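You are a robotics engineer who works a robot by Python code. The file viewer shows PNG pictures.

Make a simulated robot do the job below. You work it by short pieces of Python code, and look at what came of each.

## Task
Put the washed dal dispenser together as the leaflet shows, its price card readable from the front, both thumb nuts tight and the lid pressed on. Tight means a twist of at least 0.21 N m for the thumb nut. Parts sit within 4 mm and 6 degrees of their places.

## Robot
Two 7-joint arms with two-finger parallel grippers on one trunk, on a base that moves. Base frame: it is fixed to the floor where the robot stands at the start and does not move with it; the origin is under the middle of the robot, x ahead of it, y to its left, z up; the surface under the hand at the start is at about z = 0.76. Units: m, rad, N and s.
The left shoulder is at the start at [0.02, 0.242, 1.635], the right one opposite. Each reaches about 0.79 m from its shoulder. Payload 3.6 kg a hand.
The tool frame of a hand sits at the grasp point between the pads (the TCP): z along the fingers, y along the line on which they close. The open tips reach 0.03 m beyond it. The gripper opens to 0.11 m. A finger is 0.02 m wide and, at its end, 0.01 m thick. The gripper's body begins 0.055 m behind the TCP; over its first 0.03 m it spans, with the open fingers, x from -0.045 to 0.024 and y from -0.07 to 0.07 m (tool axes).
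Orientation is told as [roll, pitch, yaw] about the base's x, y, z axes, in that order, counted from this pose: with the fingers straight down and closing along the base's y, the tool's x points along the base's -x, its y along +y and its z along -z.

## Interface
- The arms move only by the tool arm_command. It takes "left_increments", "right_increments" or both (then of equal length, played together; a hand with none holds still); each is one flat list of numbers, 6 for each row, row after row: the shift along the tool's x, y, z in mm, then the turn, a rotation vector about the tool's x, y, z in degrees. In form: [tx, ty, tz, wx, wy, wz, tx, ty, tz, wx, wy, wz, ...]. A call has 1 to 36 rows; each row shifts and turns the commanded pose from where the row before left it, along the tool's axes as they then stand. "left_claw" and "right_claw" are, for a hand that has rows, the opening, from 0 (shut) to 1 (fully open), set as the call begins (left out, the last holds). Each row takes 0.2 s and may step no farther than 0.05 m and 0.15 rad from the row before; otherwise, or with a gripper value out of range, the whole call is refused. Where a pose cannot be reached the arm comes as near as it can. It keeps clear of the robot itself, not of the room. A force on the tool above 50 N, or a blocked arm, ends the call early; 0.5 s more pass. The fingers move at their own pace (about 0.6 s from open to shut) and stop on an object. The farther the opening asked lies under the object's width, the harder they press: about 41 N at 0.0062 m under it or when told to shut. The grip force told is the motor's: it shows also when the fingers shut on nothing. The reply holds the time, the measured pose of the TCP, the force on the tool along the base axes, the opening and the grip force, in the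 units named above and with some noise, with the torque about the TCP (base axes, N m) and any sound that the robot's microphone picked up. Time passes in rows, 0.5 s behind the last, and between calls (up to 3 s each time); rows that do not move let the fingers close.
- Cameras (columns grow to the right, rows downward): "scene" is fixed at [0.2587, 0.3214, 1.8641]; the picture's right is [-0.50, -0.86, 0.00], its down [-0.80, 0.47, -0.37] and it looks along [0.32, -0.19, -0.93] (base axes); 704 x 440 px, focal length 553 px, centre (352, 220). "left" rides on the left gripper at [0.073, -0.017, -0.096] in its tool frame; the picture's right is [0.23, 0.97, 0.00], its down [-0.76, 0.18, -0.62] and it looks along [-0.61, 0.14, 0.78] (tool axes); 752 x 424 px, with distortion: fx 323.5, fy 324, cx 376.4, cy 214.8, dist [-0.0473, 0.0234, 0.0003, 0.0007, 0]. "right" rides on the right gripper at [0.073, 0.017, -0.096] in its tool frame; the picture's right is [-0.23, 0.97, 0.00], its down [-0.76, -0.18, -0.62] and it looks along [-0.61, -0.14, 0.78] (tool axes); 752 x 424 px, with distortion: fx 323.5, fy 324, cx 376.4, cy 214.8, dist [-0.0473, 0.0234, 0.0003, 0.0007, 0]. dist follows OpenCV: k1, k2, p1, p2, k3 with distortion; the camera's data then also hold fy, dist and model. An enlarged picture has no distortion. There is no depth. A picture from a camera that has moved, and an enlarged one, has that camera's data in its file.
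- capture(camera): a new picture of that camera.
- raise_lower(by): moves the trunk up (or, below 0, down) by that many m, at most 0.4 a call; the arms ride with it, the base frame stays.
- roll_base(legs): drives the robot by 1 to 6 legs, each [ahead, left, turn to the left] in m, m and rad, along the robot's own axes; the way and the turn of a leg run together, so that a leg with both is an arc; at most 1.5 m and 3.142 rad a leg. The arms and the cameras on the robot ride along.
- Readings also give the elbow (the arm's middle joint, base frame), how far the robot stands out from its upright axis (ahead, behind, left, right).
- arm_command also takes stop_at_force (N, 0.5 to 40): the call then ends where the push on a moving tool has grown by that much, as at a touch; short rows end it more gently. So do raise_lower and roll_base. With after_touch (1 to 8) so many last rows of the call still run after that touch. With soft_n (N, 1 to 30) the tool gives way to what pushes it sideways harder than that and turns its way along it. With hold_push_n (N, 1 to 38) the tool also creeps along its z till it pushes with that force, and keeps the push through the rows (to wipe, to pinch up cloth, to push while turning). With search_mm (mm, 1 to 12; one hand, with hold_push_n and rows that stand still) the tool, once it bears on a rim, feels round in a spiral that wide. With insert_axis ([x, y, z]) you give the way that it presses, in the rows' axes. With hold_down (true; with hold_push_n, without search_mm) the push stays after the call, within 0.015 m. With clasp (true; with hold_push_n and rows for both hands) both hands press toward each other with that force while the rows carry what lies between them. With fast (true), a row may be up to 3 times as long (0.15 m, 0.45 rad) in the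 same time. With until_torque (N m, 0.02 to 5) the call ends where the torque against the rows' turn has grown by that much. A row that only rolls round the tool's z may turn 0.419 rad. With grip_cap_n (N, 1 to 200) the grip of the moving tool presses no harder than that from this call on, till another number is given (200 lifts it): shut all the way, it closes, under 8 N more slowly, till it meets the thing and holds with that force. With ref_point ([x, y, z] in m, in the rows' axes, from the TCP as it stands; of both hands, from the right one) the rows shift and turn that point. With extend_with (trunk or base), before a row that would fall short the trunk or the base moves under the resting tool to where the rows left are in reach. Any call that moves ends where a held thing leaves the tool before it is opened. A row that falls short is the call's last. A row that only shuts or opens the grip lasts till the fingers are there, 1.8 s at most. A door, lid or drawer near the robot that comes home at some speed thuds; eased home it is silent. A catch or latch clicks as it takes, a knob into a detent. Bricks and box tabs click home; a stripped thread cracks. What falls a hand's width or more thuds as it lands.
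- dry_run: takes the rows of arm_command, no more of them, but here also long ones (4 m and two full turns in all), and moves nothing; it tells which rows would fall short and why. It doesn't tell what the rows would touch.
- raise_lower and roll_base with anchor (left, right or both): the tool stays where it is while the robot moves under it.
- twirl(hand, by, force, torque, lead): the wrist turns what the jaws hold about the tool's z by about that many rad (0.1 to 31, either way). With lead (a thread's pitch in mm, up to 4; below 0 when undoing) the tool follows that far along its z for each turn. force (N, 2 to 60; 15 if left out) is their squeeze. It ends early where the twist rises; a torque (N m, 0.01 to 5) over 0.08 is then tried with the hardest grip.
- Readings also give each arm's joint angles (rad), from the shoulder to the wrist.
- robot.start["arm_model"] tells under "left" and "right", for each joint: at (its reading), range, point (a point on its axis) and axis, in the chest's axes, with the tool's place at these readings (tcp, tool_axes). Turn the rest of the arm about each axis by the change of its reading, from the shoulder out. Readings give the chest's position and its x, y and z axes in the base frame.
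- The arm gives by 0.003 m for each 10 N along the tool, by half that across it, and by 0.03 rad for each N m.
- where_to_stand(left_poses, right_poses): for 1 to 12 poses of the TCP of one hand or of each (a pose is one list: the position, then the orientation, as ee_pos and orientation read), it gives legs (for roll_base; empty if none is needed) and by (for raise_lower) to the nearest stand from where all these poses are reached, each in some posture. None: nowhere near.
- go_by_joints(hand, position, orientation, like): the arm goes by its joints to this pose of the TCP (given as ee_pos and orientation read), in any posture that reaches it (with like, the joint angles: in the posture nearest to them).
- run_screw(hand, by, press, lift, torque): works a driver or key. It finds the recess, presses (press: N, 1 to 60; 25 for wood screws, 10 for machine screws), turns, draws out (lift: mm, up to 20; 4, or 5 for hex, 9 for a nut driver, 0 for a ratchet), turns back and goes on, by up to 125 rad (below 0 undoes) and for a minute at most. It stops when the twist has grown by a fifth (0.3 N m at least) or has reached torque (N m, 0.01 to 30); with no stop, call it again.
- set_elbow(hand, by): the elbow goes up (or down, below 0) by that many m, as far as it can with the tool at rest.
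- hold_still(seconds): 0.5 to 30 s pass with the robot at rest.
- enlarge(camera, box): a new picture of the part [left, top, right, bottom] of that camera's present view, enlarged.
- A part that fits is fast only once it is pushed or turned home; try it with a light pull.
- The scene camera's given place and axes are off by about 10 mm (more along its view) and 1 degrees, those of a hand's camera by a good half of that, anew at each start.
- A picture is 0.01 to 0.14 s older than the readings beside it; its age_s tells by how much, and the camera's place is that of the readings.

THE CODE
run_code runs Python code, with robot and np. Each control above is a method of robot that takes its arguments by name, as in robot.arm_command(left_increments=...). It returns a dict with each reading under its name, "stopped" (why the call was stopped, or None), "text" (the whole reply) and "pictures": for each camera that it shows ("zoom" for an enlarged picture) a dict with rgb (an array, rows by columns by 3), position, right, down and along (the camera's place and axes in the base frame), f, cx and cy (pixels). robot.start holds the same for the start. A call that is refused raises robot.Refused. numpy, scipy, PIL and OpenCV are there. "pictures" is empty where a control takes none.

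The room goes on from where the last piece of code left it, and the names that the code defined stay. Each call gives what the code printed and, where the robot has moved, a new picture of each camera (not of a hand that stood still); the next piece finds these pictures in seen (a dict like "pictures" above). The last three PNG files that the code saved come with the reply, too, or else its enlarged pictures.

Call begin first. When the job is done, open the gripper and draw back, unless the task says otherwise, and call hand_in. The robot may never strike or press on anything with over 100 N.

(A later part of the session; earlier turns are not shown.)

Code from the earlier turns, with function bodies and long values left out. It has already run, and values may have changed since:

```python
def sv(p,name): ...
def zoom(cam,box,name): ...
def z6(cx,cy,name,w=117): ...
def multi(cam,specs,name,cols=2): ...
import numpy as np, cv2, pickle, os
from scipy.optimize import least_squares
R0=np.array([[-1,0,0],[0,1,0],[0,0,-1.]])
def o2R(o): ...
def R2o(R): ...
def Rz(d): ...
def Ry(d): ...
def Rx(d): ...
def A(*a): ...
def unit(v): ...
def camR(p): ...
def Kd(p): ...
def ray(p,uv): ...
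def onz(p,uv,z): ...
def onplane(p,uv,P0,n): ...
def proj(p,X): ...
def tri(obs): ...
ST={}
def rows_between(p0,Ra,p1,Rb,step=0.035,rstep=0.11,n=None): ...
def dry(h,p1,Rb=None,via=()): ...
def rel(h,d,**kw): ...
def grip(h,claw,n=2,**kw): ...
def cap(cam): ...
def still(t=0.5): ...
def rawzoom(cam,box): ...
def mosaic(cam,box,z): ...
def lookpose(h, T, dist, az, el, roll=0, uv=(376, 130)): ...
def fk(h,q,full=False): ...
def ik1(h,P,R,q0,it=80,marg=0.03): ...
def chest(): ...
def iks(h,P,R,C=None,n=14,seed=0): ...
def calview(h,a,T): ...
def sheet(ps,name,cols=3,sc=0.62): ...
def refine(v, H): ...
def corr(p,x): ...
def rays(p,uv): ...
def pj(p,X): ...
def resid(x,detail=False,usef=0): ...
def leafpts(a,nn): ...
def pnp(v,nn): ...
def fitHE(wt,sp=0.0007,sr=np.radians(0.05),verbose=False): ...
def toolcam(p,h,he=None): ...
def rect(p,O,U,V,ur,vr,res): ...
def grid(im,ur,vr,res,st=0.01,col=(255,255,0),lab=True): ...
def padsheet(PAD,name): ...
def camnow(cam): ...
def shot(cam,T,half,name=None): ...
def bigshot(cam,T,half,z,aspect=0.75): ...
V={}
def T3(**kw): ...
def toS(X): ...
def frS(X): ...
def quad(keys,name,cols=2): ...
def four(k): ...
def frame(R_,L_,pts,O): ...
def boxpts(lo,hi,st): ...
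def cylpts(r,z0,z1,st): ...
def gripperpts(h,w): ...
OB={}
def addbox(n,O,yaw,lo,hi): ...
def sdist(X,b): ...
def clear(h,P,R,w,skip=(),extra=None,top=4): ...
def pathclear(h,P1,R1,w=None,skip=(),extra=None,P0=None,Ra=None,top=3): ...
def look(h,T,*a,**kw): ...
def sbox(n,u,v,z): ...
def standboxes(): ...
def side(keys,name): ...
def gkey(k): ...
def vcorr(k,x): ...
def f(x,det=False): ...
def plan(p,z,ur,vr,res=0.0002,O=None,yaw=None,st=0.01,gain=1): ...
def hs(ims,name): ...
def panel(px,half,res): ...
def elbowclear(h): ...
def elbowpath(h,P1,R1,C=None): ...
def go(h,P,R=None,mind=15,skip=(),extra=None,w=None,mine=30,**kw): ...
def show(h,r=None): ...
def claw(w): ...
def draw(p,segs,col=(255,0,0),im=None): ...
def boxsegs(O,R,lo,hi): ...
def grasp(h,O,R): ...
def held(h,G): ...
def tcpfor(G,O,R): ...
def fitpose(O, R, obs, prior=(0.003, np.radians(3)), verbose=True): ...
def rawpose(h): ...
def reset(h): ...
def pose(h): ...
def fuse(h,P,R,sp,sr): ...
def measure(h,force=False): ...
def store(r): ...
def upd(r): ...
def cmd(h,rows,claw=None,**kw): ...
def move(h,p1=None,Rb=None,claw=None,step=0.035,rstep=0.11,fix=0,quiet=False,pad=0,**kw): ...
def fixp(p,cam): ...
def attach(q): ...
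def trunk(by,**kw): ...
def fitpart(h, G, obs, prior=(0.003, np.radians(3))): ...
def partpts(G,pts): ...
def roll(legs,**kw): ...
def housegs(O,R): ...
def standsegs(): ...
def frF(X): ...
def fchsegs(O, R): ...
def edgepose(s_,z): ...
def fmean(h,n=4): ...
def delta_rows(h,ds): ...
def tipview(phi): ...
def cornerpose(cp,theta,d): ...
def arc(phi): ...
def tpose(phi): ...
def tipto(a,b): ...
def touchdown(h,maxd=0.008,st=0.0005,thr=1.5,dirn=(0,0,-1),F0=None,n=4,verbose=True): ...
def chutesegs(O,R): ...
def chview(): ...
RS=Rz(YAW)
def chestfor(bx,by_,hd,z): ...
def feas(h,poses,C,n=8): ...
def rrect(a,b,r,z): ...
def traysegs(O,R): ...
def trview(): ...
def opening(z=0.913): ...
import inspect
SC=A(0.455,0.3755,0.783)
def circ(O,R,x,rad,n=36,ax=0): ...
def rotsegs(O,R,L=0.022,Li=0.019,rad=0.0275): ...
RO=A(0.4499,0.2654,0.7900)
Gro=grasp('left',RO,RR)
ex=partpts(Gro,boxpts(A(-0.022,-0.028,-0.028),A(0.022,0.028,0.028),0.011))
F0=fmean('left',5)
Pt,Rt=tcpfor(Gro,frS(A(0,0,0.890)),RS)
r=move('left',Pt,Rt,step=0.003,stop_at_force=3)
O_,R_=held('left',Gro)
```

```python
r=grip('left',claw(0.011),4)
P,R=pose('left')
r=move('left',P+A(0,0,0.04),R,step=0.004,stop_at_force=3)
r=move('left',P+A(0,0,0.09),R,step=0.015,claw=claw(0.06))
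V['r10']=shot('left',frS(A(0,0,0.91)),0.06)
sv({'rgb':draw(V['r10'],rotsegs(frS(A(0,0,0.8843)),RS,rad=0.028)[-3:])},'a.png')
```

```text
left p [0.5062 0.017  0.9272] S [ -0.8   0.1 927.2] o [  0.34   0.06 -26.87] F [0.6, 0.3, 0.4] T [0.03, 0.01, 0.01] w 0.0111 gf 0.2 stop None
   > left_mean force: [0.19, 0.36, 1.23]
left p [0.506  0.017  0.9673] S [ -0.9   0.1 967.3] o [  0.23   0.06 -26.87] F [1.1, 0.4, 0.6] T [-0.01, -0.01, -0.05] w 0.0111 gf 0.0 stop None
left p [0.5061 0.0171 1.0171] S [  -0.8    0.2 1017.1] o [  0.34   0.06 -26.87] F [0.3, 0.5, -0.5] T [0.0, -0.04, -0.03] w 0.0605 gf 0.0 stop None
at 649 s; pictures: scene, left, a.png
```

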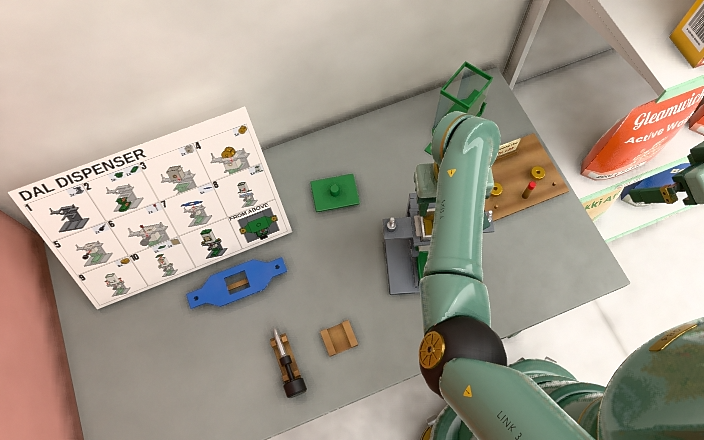

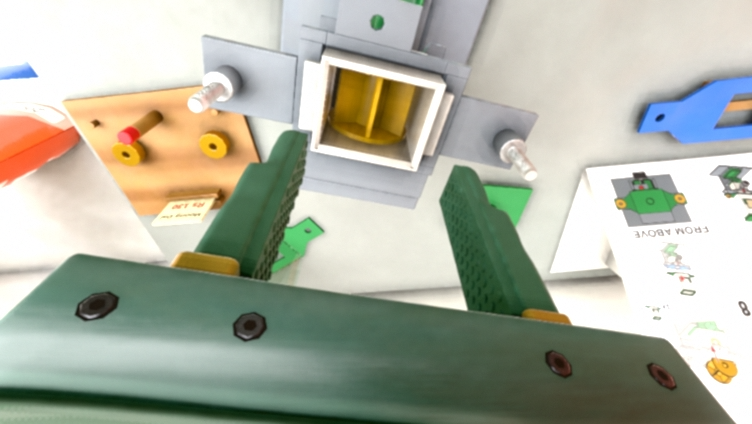

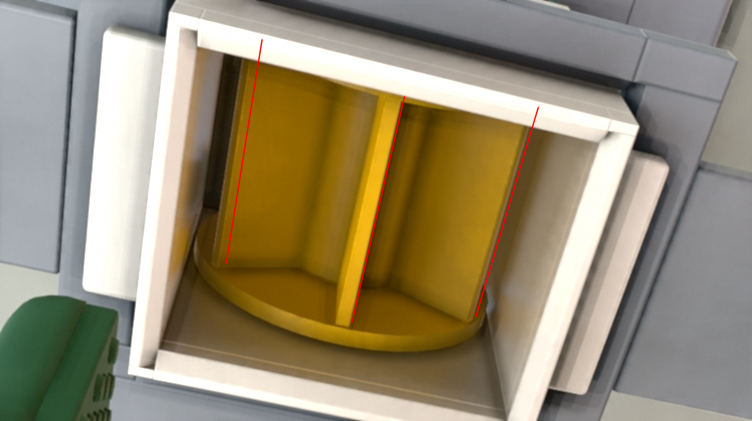

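```python
Rs=Rz(-8)@R0
r=go('left',A(0.43,0.30,1.02),Rs,claw=1.0)
r=go('left',A(0.44,0.365,0.90),Rs)
V['s3']=bigshot('left',SC,0.075,3); sv(V['s3'],'s3.png')
r=go('left',A(0.40,0.40,0.88),Rs)
V['s4']=bigshot('left',SC,0.075,3); sv(V['s4'],'s4.png')
print(ST['left_elbow'],elbowclear('left'))
```

```text
left p [0.431  0.3002 1.0193] S [-196.1  218.6 1019.3] o [-0.46 -0.11 -8.08] F [1.0, -0.6, 0.5] T [-0.03, 0.01, 0.02] w 0.11 gf 0.1 stop None
left p [0.4395 0.3661 0.8998] S [-218.4  281.2  899.8] o [-0.34  0.06 -8.14] F [0.8, -0.3, 0.0] T [0.02, 0.01, -0.01] w 0.11 gf 0.0 stop None
left p [0.3999 0.4006 0.8799] S [-269.3  293.9  879.9] o [-0.06  0.   -8.19] F [0.0, 0.0, 0.1] T [-0.01, 0.0, 0.02] w 0.11 gf 0.1 stop None
[0.1591, 0.3772, 1.2271] (137, 'lshelf')
at 653 s; pictures: scene, left, s3.png, s4.png
```

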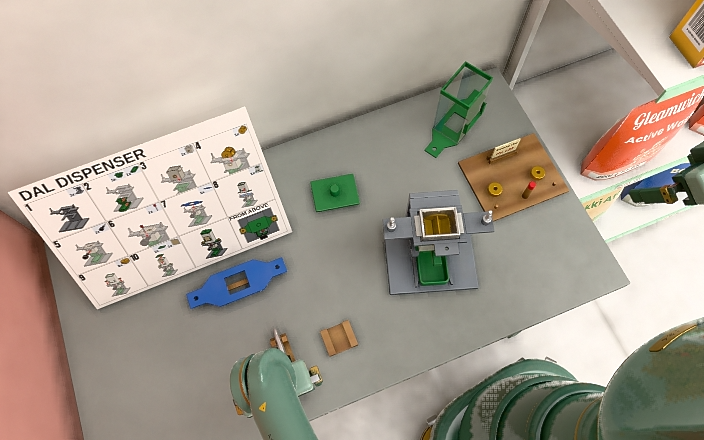

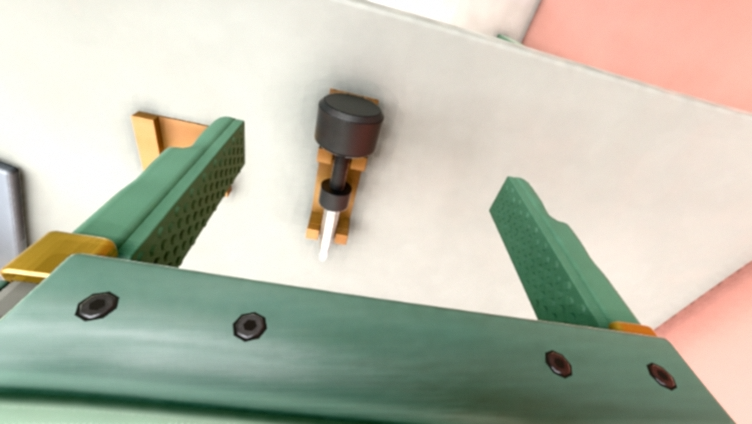

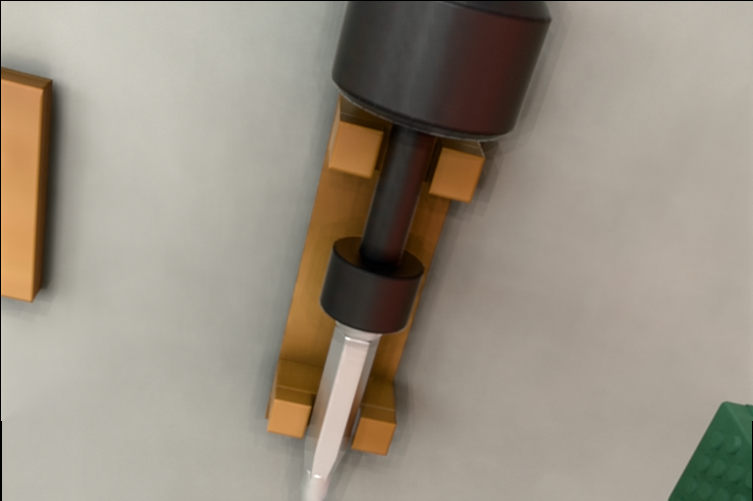

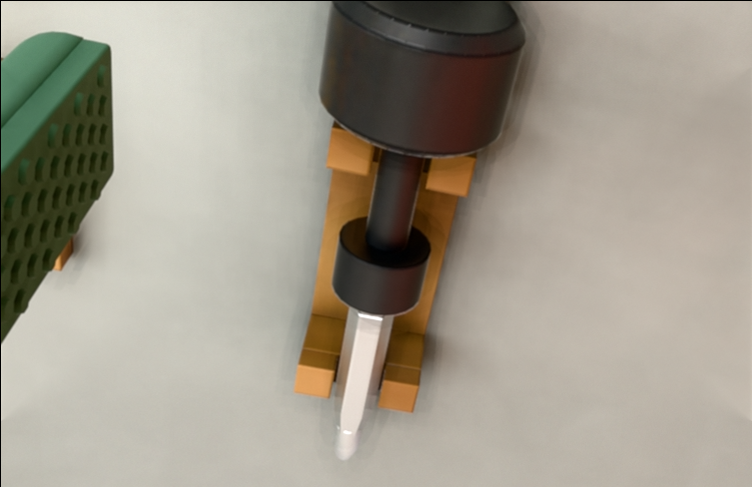

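```python
print(T3(s4=(360,316),s3=(346,338),s2=(321,168)))
print(T3(s4=(382,318),s3=(370,342),s2=(341,171)))
print(T3(s4=(349,430),s3=(318,476),s2=(246,314)))
print(T3(s4=(344,456),s2=(235,345)))
def shaftsegs(O,R):
    s=[]
    for x,rad in SH: s+=circ(O,R,x,rad,24)
    return s
SH=[(0,0.0175),(0.003,0.02),(0.0255,0.02),(0.0595,0.011),(0.0725,0.011),(0.078,0.0058),(0.124,0.003),(0.1335,0.002)]
SO_=A(0.3953,0.3839,0.783); SR=Rz(-8.0)
hs([draw(V[k],shaftsegs(SO_,SR)) for k in ['s3','s4']],'a.png')
hs([draw(V[k],shaftsegs(SO_,SR)) for k in ['s1','s2']],'b.png')
```

```text
(array([0.4744, 0.3704, 0.7854]), array([0.54, 0.45, 0.73]))
(array([0.4748, 0.376 , 0.7854]), array([0.27, 0.58, 0.74]))
(array([0.5181, 0.3667, 0.7808]), array([0.5 , 0.77, 1.16]))
(array([0.5271, 0.3655, 0.782 ]), array([0.39, 0.39]))
at 653 s; pictures: a.png, b.png
```

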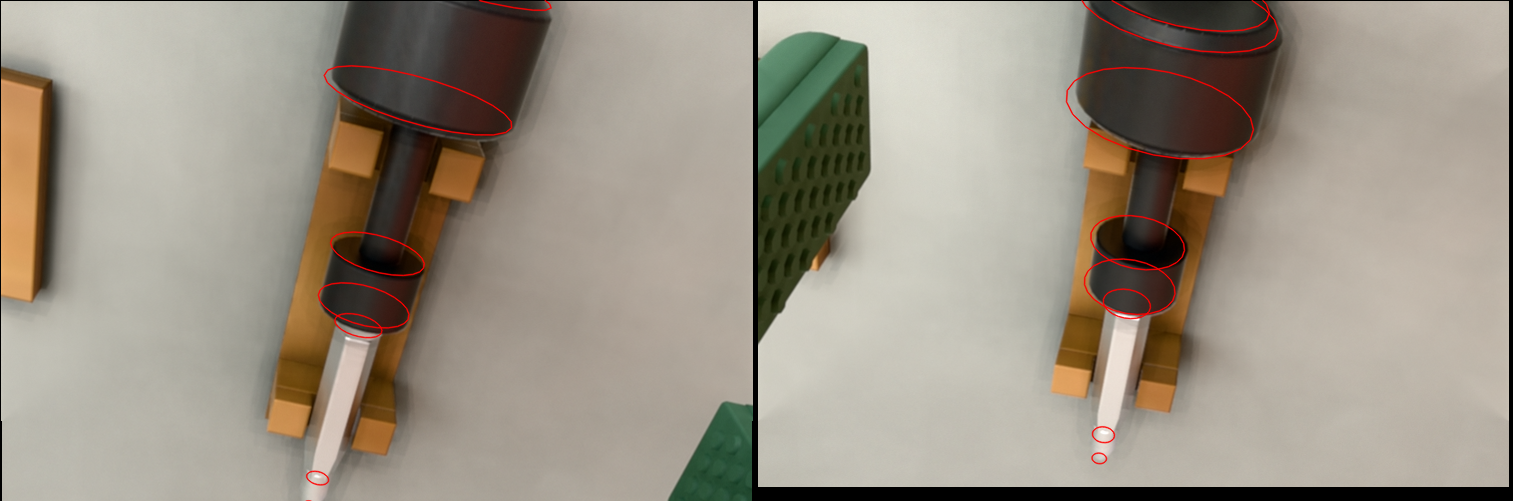

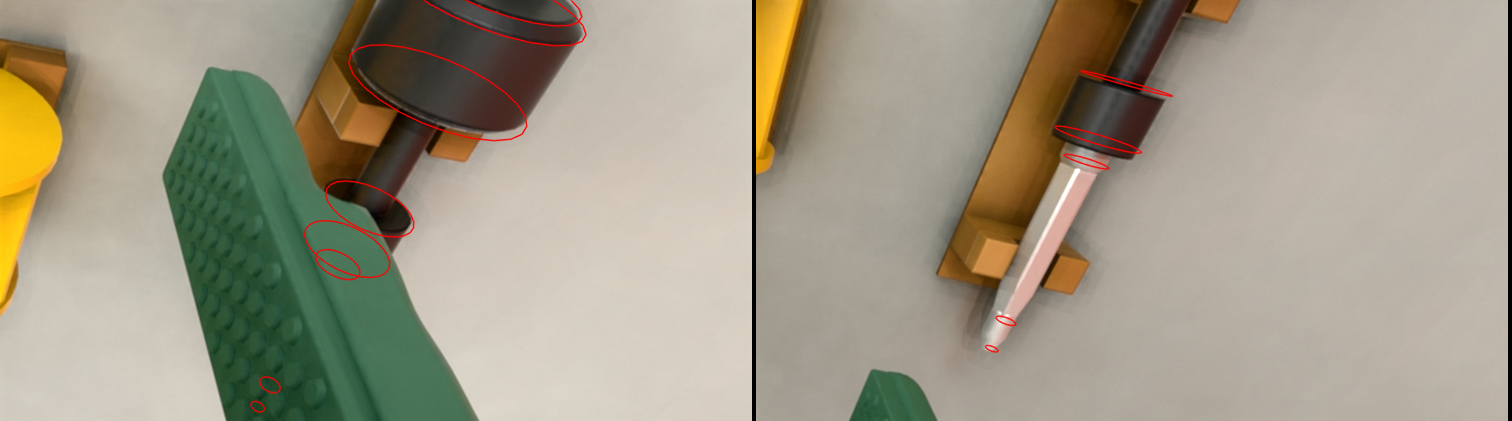

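```python
def cdist(p,O,R,x,rad,uv,ax=0):
    t=np.linspace(0,2*np.pi,241)
    L=np.c_[np.full(241,x),rad*np.cos(t),rad*np.sin(t)] if ax==0 else np.c_[rad*np.cos(t),rad*np.sin(t),np.full(241,x)]
    Q=pj(p,L@R.T+O); a=Q[:-1]; b=Q[1:]; uv=np.array(uv,float)
    d=b-a; s=np.clip(((uv-a)*d).sum(1)/(d*d).sum(1),0,1); e=uv-(a+s[:,None]*d); n=np.linalg.norm(e,axis=1); i=n.argmin()
    return n[i]*np.sign(d[i,0]*e[i,1]-d[i,1]*e[i,0])
# circles: 0 knob front edge, 1 collar rear, 2 collar front
ob=[('s3',0,(332,75)),('s3',0,(372,114)),('s3',0,(440,138)),('s3',0,(500,138)),('s3',0,(515,126)),
    ('s4',0,(320,90)),('s4',0,(345,128)),('s4',0,(420,156)),('s4',0,(480,149)),('s4',0,(501,130)),
    ('s1',0,(353,55)),('s1',0,(400,108)),('s1',0,(470,131)),('s1',0,(520,124)),
    ('s3',1,(333,245)),('s3',1,(350,237)),('s3',1,(424,269)),('s3',1,(400,277)),('s4',1,(339,235)),('s4',1,(431,250)),('s4',1,(390,267)),('s4',1,(360,218)),
    ('s2',1,(323,76)),('s2',1,(409,99)),
    ('s3',2,(321,298)),('s3',2,(345,323)),('s3',2,(385,333)),('s3',2,(408,322)),('s4',2,(332,277)),('s4',2,(350,305)),('s4',2,(390,316)),('s4',2,(420,298)),('s2',2,(297,133)),('s2',2,(335,149)),('s2',2,(375,158))]
def f(x):
    O=A(0.3953,0.3839+x[0],0.783+x[1]); R=Rz(-8+x[2]*1000)@Ry(x[3]*1000)
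    C=[(0.0255+x[4],0.02+x[5]),(0.0595+x[6],0.011+x[7]),(0.0725+x[8],0.011+x[7])]
    res=[cdist(V[k],O,R,*C[i],uv) for k,i,uv in ob]
    T=O+R@A(0.1335+x[9],0,0)
    res+=list(pj(V['s4'],T[None])[0]-(344,456))+list(pj(V['s2'],T[None])[0]-(235,345))
    return np.r_[res,x[3]*1000*2]
so=least_squares(f,np.zeros(10),x_scale=0.001,diff_step=None); print((so.x*1000).round(2),so.fun.round(1))
x=so.x; SO_=A(0.3953,0.3839+x[0],0.783+x[1]); SR=Rz(-8+x[2]*1000)@Ry(x[3]*1000)
SH=[(0.001,0.0175),(0.004,0.02+x[5]),(0.0255+x[4],0.02+x[5]),(0.0595+x[6],0.011+x[7]),(0.0725+x[8],0.011+x[7]),(0.080,0.0058),(0.124,0.003),(0.1335+x[9],0.0015)]
hs([draw(V[k],shaftsegs(SO_,SR)) for k in ['s3','s4']],'a.png')
hs([draw(V[k],shaftsegs(SO_,SR)) for k in ['s1','s2']],'b.png')
```

```text
[ 1.65 -3.46 -0.58 -0.8   1.63 -0.31  1.62 -0.1   2.27  0.23] [-1.3 -4.  -6.3 -0.4 -3.6 -0.4  2.  -0.   2.9 -1.4  1.8  1.7  4.1  1.3 -1.2  1.9  1.2 -0.4 -0.3 -0.2  1.1  0.6 -0.3 -1.3  0.1 -1.1 -1.8  0.8 -0.8  0.8 -1.1
 -0.1 -0.1  1.   1.6 -0.  -1.7 -0.   1.4 -1.6]
at 653 s; pictures: a.png, b.png
```

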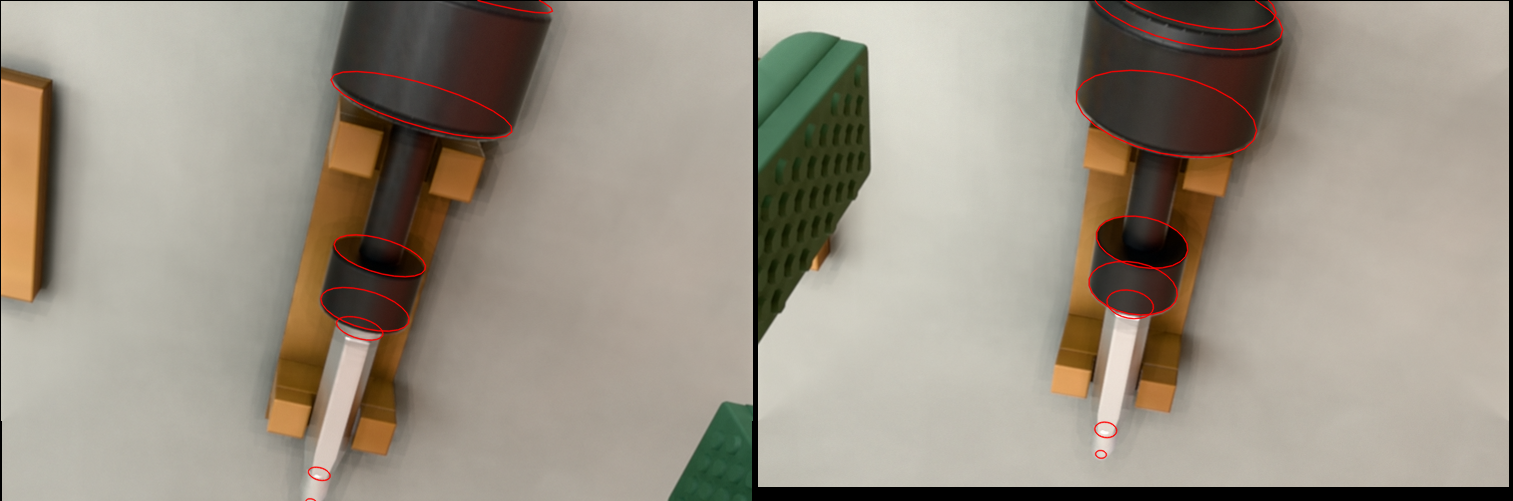

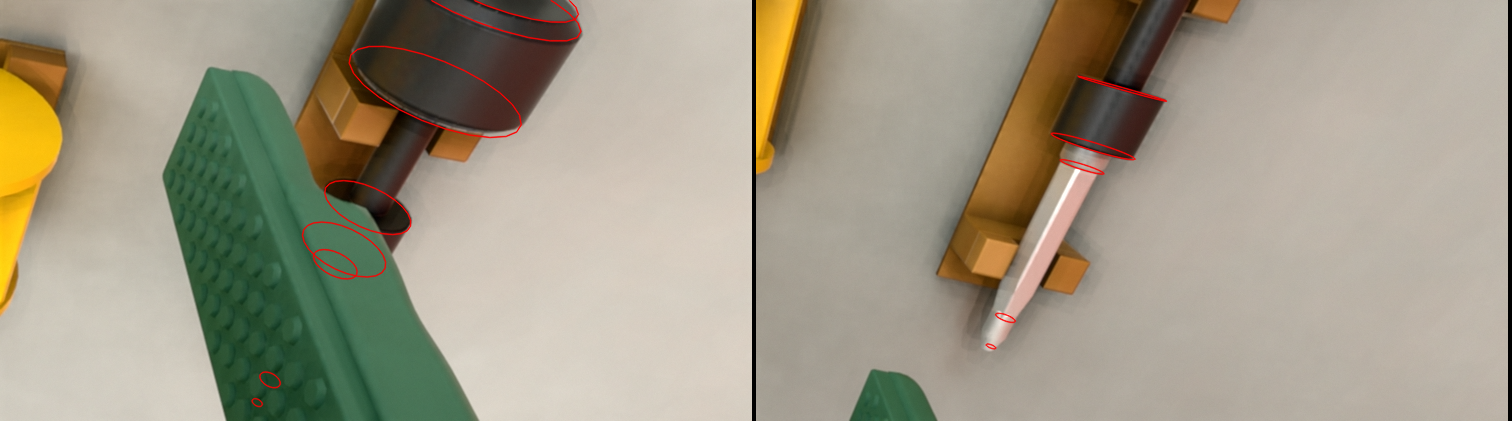

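```python
SR=Rz(-8.4); SO_=A(0.3953,0.3852,0.7808)
Rs=Rz(-8.4)@R0
KP=SO_+SR@A(0.0158,0,0)
print(KP, dry('left',A(KP[0],KP[1],0.80),Rs))
r=move('left',A(KP[0],KP[1],0.845),Rs,claw=claw(0.056),fix=1)
r=move('left',A(KP[0],KP[1],0.7995),Rs,step=0.005,stop_at_force=3)
V['s5']=shot('left',KP,0.06); sv({'rgb':draw(V['s5'],shaftsegs(SO_,SR))},'a.png')
```

```text
[0.4109 0.3829 0.7808] left hand would fall short: row 1 (row 1: the arm is stretched; short by 0.022 m and 0.0 rad; the last pose is in reach with the trunk moved by -0.1 m; with extend_with the robot looks for a place from which the rows are in reach)
left p [0.4108 0.3831 0.8451] S [-251.7  283.3  845.1] o [-0.06  0.11 -8.19] F [-0.6, -0.1, 1.0] T [0.01, -0.01, 0.02] w 0.0558 gf 0.0 stop None
   (left pose reset: off by [-1.  -2.1 21. ] [ 0.53  0.04 -0.19] )
left p [0.4099 0.3808 0.8205] S [-251.4  280.8  820.5] o [ 0.52  0.11 -8.59] F [-0.8, -0.8, 0.0] T [0.01, 0.04, -0.01] w 0.0558 gf 0.1 stop None
   > left hand out of reach, approached as far as the arm can: row 7 (row 7: the arm is stretched; short by 0.004 m and 0.0 rad)
at 657 s; pictures: scene, left, a.png
```

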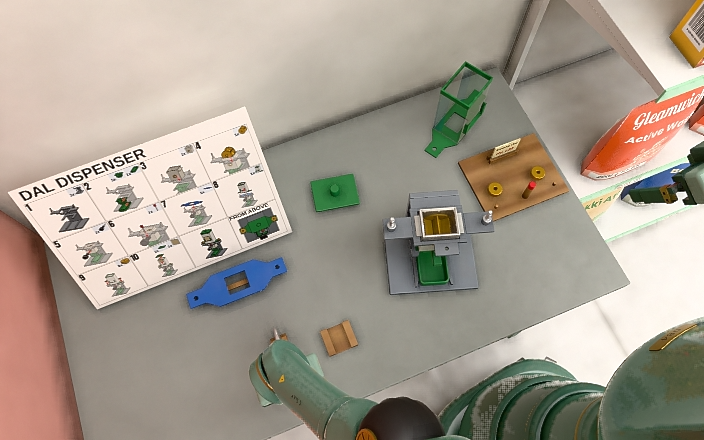

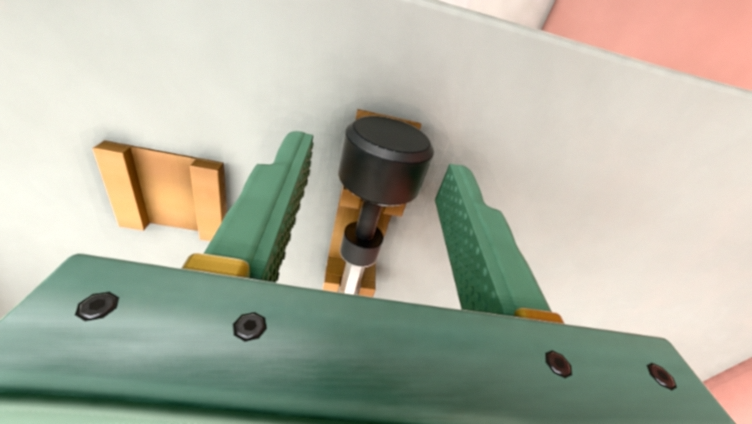

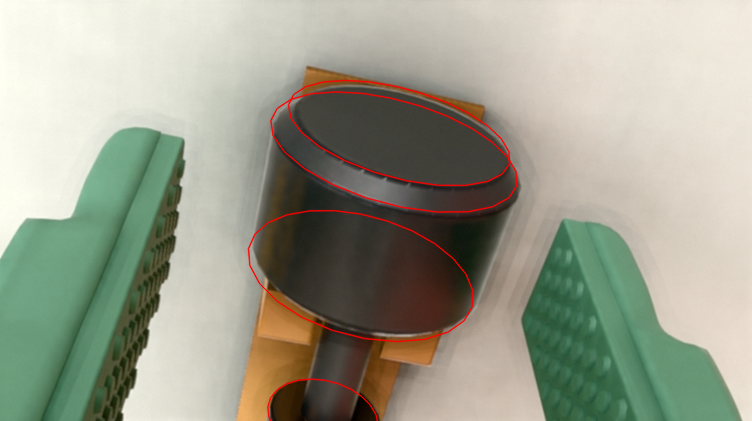

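```python
r=move('left',A(KP[0],KP[1],0.92),Rs)
print(elbowclear('left'),ST['left_elbow'])
r=trunk(-0.07)
print(ST['chest position'],elbowclear('left'),ST['left_elbow'],pose('right')[0])
r=go('left',A(KP[0],KP[1],0.84),Rs,skip=('shaft',),fix=1)
print(dry('left',A(KP[0],KP[1],0.80),Rs))
```

```text
left p [0.4102 0.3832 0.9192] S [-252.2  283.2  919.2] o [ 0.23  0.06 -8.54] F [0.4, 0.7, 0.5] T [0.0, 0.03, 0.01] w 0.0558 gf 0.1 stop None
(122, 'lshelf') [0.1513, 0.3935, 1.2365]
trunk [0.0407, -0.0424, 1.3964] L [0.4097, 0.3829, 0.8512] [0.1509, 0.392, 1.165] (121, 'lshelf') R [0.3382, -0.2808, 1.0199] [-0.0113, -0.2671, 1.0921] (149, 'shelf') None
[0.0407, -0.0424, 1.3964] (121, 'lshelf') [0.1509, 0.392, 1.165] [ 0.3382 -0.2808  1.0199]
left p [0.4107 0.3829 0.8394] S [-251.7  283.1  839.4] o [-0.11 -0.23 -8.48] F [0.1, -0.3, 1.2] T [0.0, 0.01, -0.01] w 0.0558 gf 0.1 stop None
every row is in reach
at 661 s; pictures: scene, right, left
```

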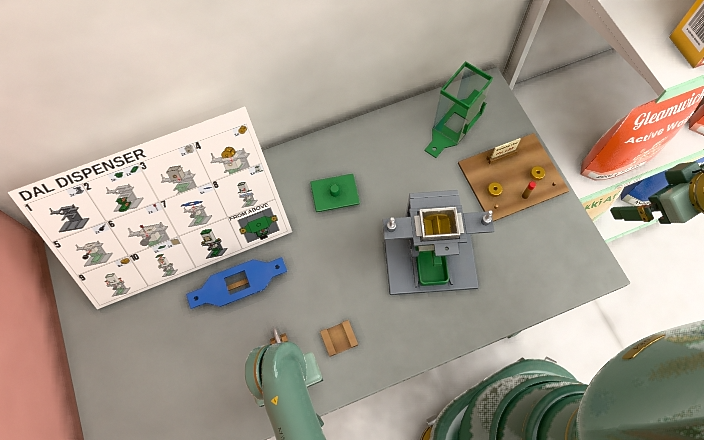

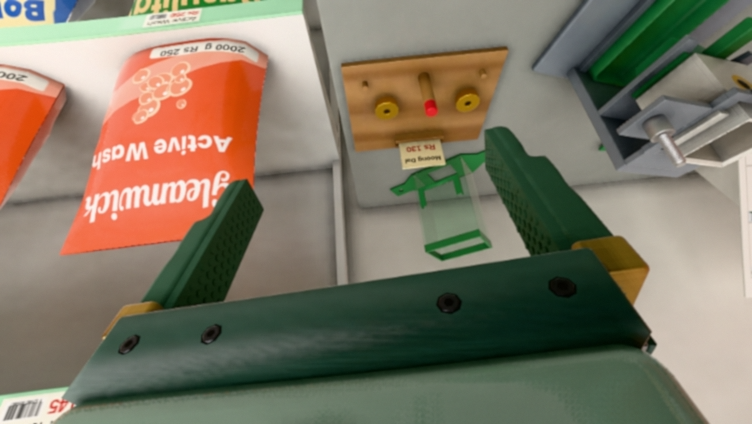

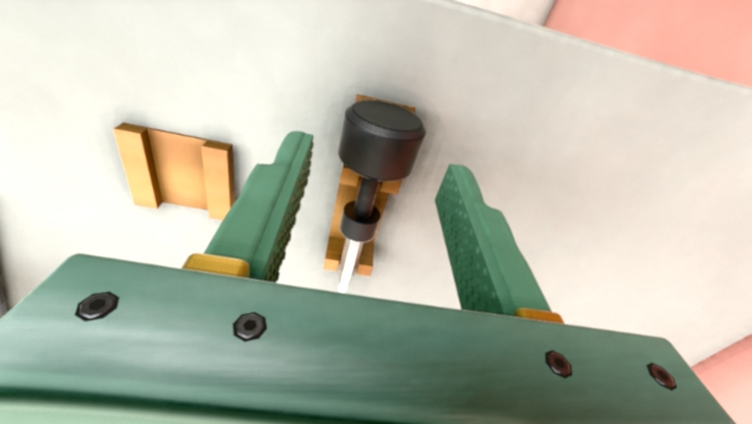

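```python
KP=SO_+SR@A(0.0162,0,0)
r=move('left',A(KP[0],KP[1],0.7995),Rs,step=0.005,stop_at_force=3)
V['s5']=shot('left',KP,0.06)
F0=fmean('left',4)
r=grip('left',claw(0.0335),5)
V['s6']=shot('left',KP,0.06)
hs([draw(V[k],shaftsegs(SO_,SR)) for k in ['s5','s6']],'a.png')
print(F0)
```

```text
left p [0.4113 0.3825 0.7995] S [-251.   283.   799.5] o [-0.11 -0.23 -8.48] F [-0.3, -0.3, -0.8] T [0.04, 0.02, -0.03] w 0.0558 gf 0.0 stop None
left p [0.4112 0.3821 0.7994] S [-250.9  282.6  799.4] o [-0.11 -0.11 -8.48] F [-0.2, -0.4, -0.1] T [-0.01, -0.01, 0.0] w 0.0386 gf 32.2 stop None
   > left_mean force: [-0.11, 0.27, 0.38]
[-0.21  0.05 -0.02]
at 665 s; pictures: scene, left, a.png
```

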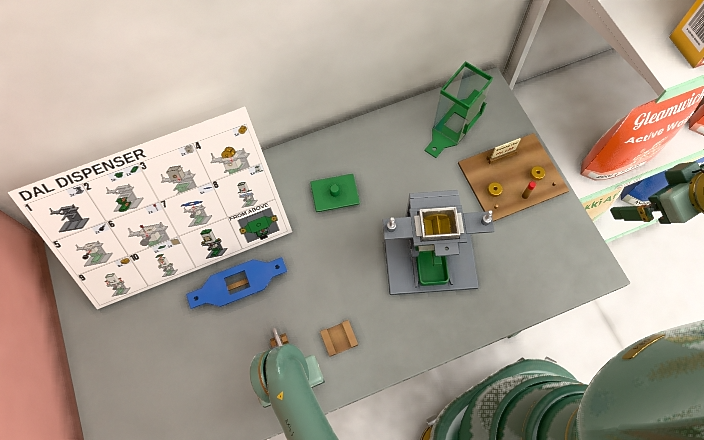

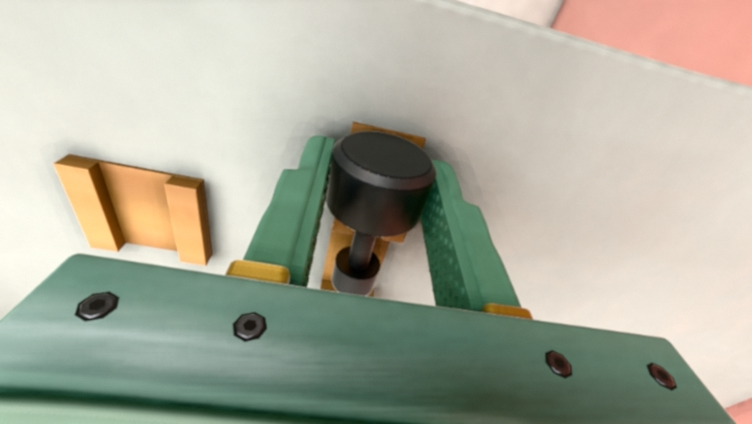

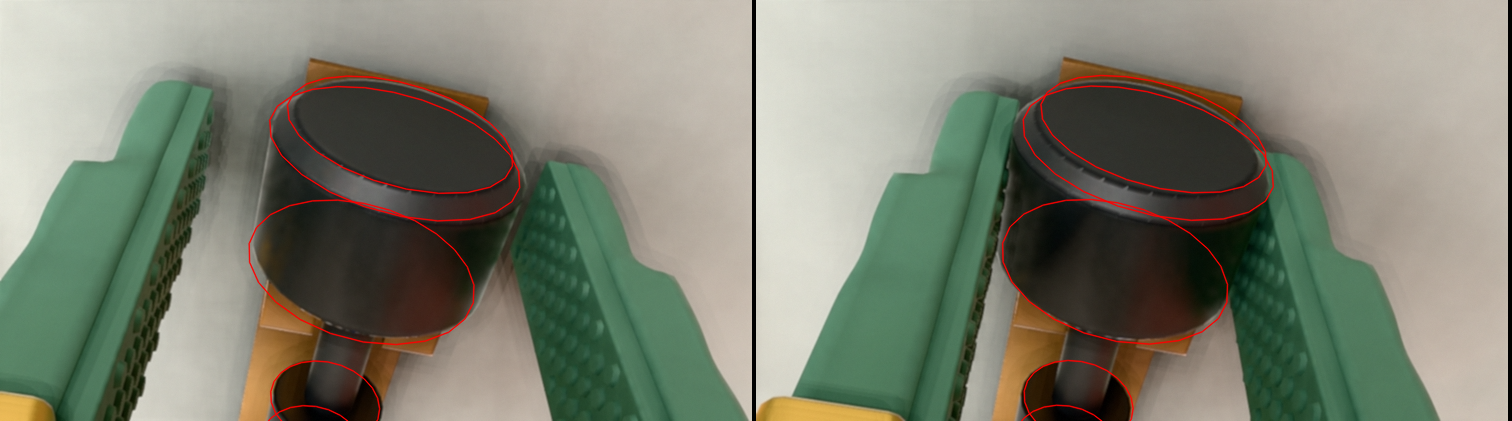

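```python
P,R=pose('left')
SO2=P+SR@A(-0.0162,0,0); SO2[2]=0.7808
Gsh=grasp('left',SO2,SR)
r=move('left',P+A(0,0,0.03),R,step=0.004)
r=still(1.0)
O_,R_=held('left',Gsh)
V['s7']=shot('left',O_+R_@A(0.03,0,0),0.07); 
V['s7s']=shot('scene',O_+R_@A(0.08,0,0),0.09)
hs([draw(V[k],shaftsegs(O_,R_)) for k in ['s7','s7s']],'a.png')
print(fmean('left',5)-F0)
```

```text
left p [0.4112 0.3826 0.8294] S [-251.1  283.   829.4] o [-0.11 -0.11 -8.48] F [0.7, 0.8, 0.0] T [-0.02, 0.0, -0.02] w 0.0386 gf 32.0 stop None
[ 0.29  0.05 -0.7 ]
at 669 s; pictures: scene, left, a.png
```

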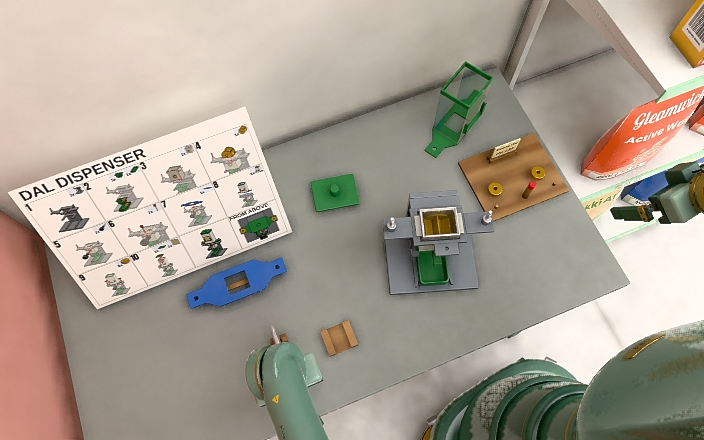

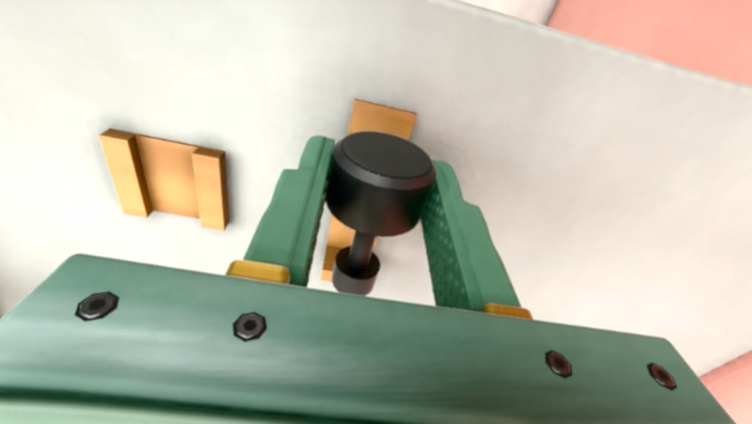

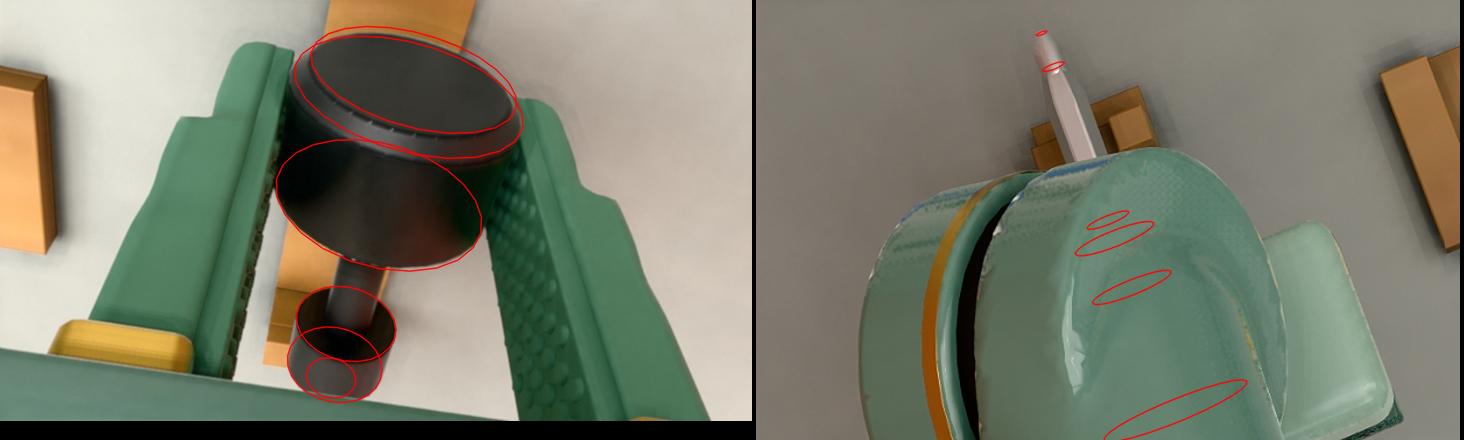

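```python
OB.pop('shaft',None)
addbox('scradle',A(0.3953,0.3852,0),-8.4,A(0,-0.016,0.76),A(0.115,0.016,0.79))
shp=np.vstack([boxpts(A(0,-0.02,-0.02),A(0.027,0.02,0.02),0.01),boxpts(A(0.027,-0.011,-0.011),A(0.075,0.011,0.011),0.011),boxpts(A(0.075,-0.005,-0.005),A(0.134,0.005,0.005),0.01)])
ex=partpts(Gsh,shp)
P,R=pose('left')
r=go('left',A(0.39,0.35,0.905),R,extra=ex,step=0.012,mind=5)
ZA=0.8865
Pt,Rt=tcpfor(Gsh,frS(A(-0.205,0,ZA)),RS)
print(Pt,R2o(Rt))
r=go('left',Pt,Rt,extra=ex,step=0.015,rstep=0.04,mind=8,fix=1)
print(ST['left_elbow'])
```

```text
Traceback (most recent call last):
  File "code130", line 6, in <module>
    r=go('left',A(0.39,0.35,0.905),R,extra=ex,step=0.012,mind=5)
  File "code40", line 15, in go
    if c and c[0][0]<mind: raise RuntimeError('too close %s'%c)
                           ^^^^^^^^^^^^^^^^^^^^^^^^^^^^^^^^^^^^
RuntimeError: too close [(0.6, 'held', 'scradle', 0.0), (9.7, 'fing', 'scradle', 0.0), (30.6, 'held', 'table', 0.0)]
at 669 s; pictures: none, as the robot has not moved
```

```python
r=move('left',P+A(0,0,0.035),R,step=0.01)
r=go('left',A(0.39,0.35,0.905),R,extra=ex,step=0.012,mind=5)
ZA=0.8865
Pt,Rt=tcpfor(Gsh,frS(A(-0.205,0,ZA)),RS)
print(Pt,R2o(Rt))
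r=go('left',Pt,Rt,extra=ex,step=0.015,rstep=0.04,mind=8,fix=1)
print(ST['left_elbow'])
```

```text
left p [0.4113 0.3825 0.8642] S [-251.   283.   864.2] o [-0.11 -0.11 -8.48] F [0.1, -0.2, 0.3] T [-0.01, 0.05, -0.01] w 0.0386 gf 32.2 stop None
left p [0.3905 0.3499 0.905 ] S [-254.8  244.5  905. ] o [-0.11 -0.11 -8.48] F [0.0, 0.0, -0.3] T [0.05, 0.02, -0.03] w 0.0386 gf 32.2 stop None
[0.3385 0.1021 0.9051] [-0.0009 -0.0023 -0.4717]
left p [0.3383 0.1022 0.9053] S [-189.1    0.   905.3] o [ -0.29  -0.06 -26.7 ] F [-0.4, 0.0, -0.1] T [0.02, -0.01, 0.01] w 0.0386 gf 32.0 stop None
[0.1463, 0.3147, 1.1196]
at 676 s; pictures: scene, left
```

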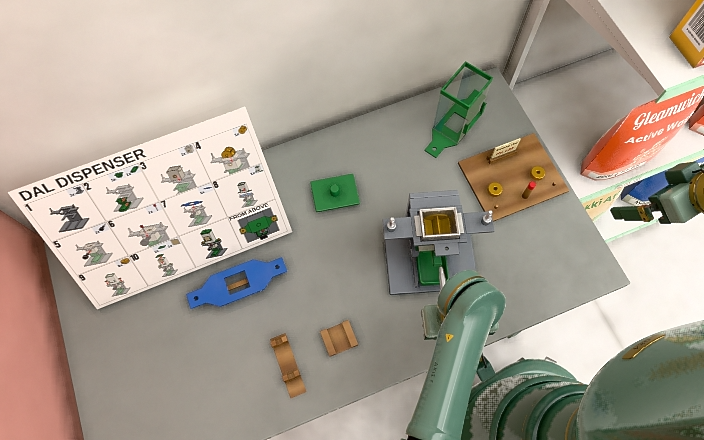

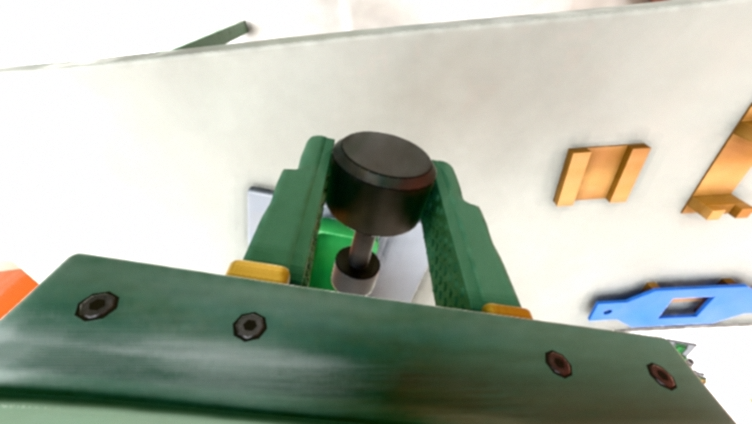

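```python
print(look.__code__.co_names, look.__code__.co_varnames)
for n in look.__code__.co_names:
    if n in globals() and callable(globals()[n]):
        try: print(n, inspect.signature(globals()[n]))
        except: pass
T=frS(A(-0.04,0,ZA))
for yaw,tilt,P in [(35,40,A(0.385,-0.10,0.90)),(40,40,A(0.40,-0.10,0.89)),(25,40,A(0.37,-0.09,0.90))]:
    R=Rz(yaw)@Ry(-tilt)@R0
    C=P+R@A(0.073,0.017,-0.096); d=T-C; dl=R.T@d
    print(C.round(3),toS(C).round(3),(dl@A(-0.23,0.97,0)/(dl@A(-0.61,-0.14,0.78))*323+376).round(),(dl@A(-0.76,-0.18,-0.62)/(dl@A(-0.61,-0.14,0.78))*323+215).round(),np.linalg.norm(d).round(3))
    print(dry('right',P,R),pathclear('right',P,R),elbowpath('right',P,R))
```

```text
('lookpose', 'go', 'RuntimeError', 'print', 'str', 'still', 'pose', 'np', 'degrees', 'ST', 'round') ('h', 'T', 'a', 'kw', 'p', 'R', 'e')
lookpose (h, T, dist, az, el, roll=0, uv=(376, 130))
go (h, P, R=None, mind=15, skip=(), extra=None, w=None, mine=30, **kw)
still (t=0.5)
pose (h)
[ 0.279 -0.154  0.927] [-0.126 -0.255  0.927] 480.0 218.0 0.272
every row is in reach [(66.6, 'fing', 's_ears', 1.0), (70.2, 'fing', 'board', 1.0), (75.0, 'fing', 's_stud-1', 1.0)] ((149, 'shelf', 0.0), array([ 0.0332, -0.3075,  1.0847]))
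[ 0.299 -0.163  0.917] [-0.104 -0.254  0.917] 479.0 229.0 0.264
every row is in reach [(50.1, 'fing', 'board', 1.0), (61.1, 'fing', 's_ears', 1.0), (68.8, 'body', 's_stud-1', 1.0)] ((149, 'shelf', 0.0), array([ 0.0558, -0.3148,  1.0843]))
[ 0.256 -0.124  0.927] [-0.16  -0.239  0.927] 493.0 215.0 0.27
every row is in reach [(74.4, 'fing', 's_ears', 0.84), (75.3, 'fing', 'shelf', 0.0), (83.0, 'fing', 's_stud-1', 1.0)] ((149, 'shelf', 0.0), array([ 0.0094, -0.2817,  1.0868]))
at 676 s; pictures: scene
```

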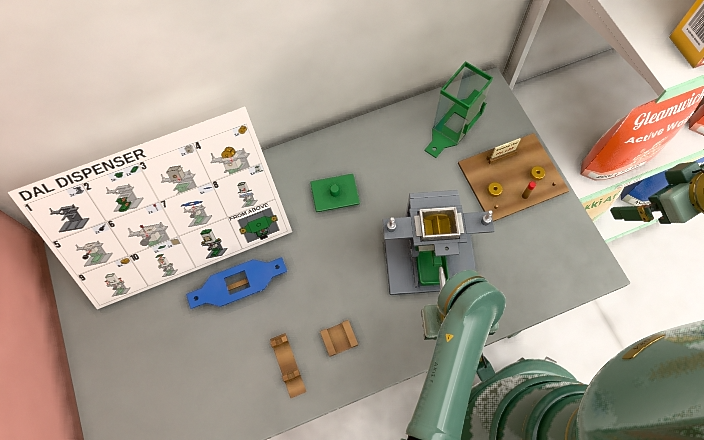

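```python
Rv=Rz(48)@Ry(-42)@R0
r=go('right',A(0.385,-0.10,0.895),Rv)
still(0.5)
O_,R_=held('left',Gsh)
V['k1']=bigshot('right',frS(A(-0.09,0,ZA)),0.11,3)
ring=circ(frS(A(0,0,ZA)),RS,-0.0268,0.0062,24)
sv({'rgb':draw(V['k1'],shaftsegs(O_,R_)+ring)},'a.png')
V['k1z']=shot('right',frS(A(-0.055,0,ZA)),0.05)
hs([V['k1z']['rgb'],draw(V['k1z'],shaftsegs(O_,R_)+ring)],'b.png')
```

```text
right p [ 0.3848 -0.0995  0.8953] S [ -56.2 -158.7  895.3] o [ -0.11 -41.88  48.19] F [0.5, 0.6, -1.0] T [0.0, 0.0, 0.03] w 0.1098 gf 0.1 stop None
at 679 s; pictures: scene, right, a.png, b.png
```

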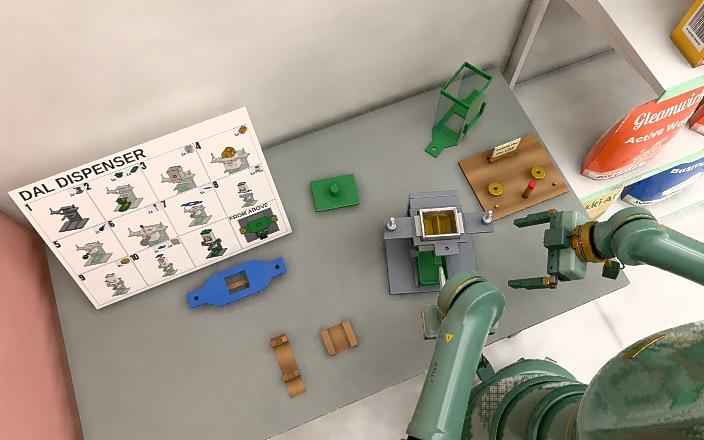

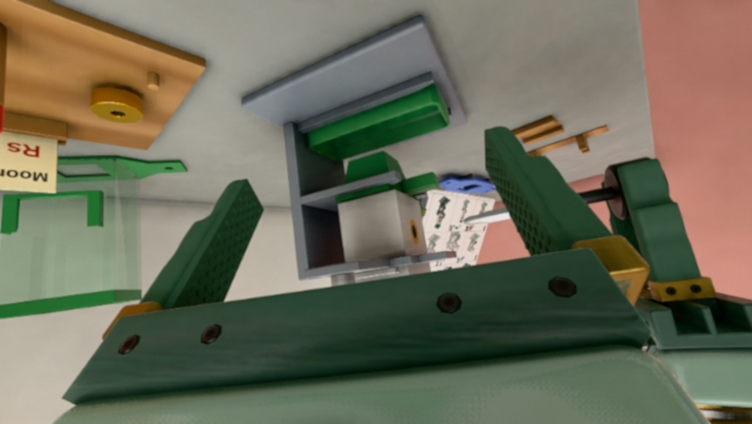

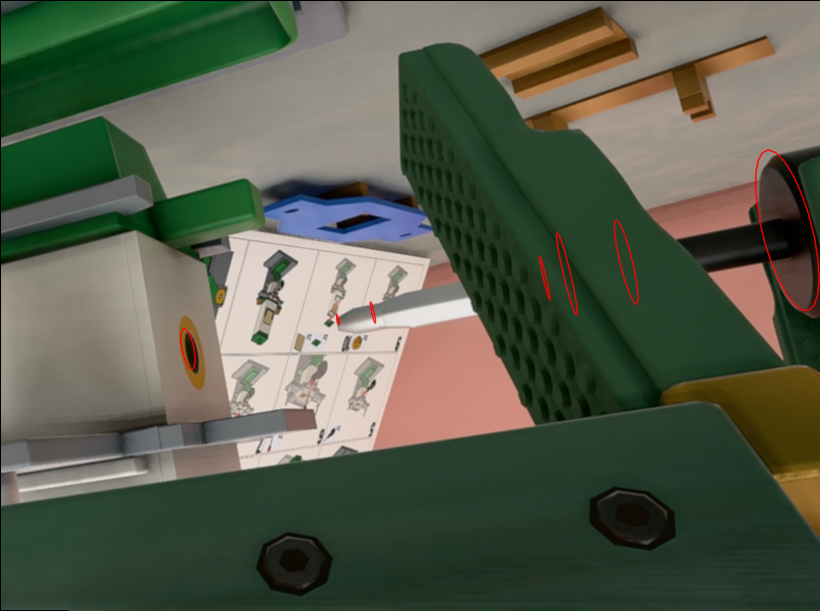

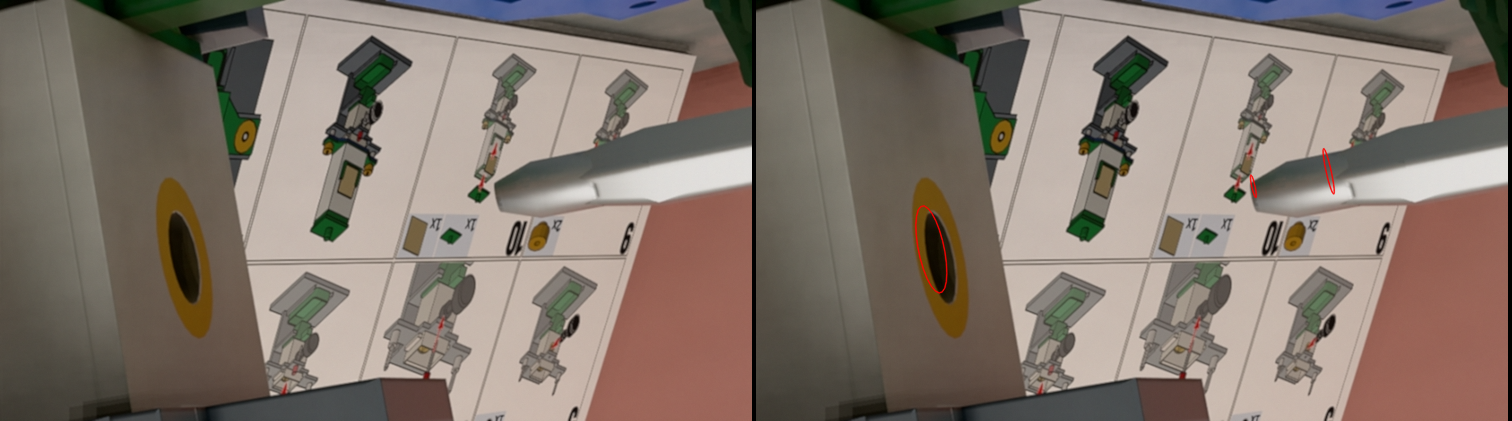

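```python
V['k2']=shot('scene',frS(A(-0.05,0,0.90)),0.06)
segs=shaftsegs(O_,R_)+boxsegs(frS(A(0,0,0)),RS,A(-0.0268,-0.0328,0.9299),A(0.0268,0.0328,0.930))+circ(frS(A(-0.0462,-0.0091,0.915)),RS,0,0.00375,12,ax=2)
hs([V['k2']['rgb'],draw(V['k2'],segs)],'a.png')
```

```text
at 679 s; pictures: a.png
```

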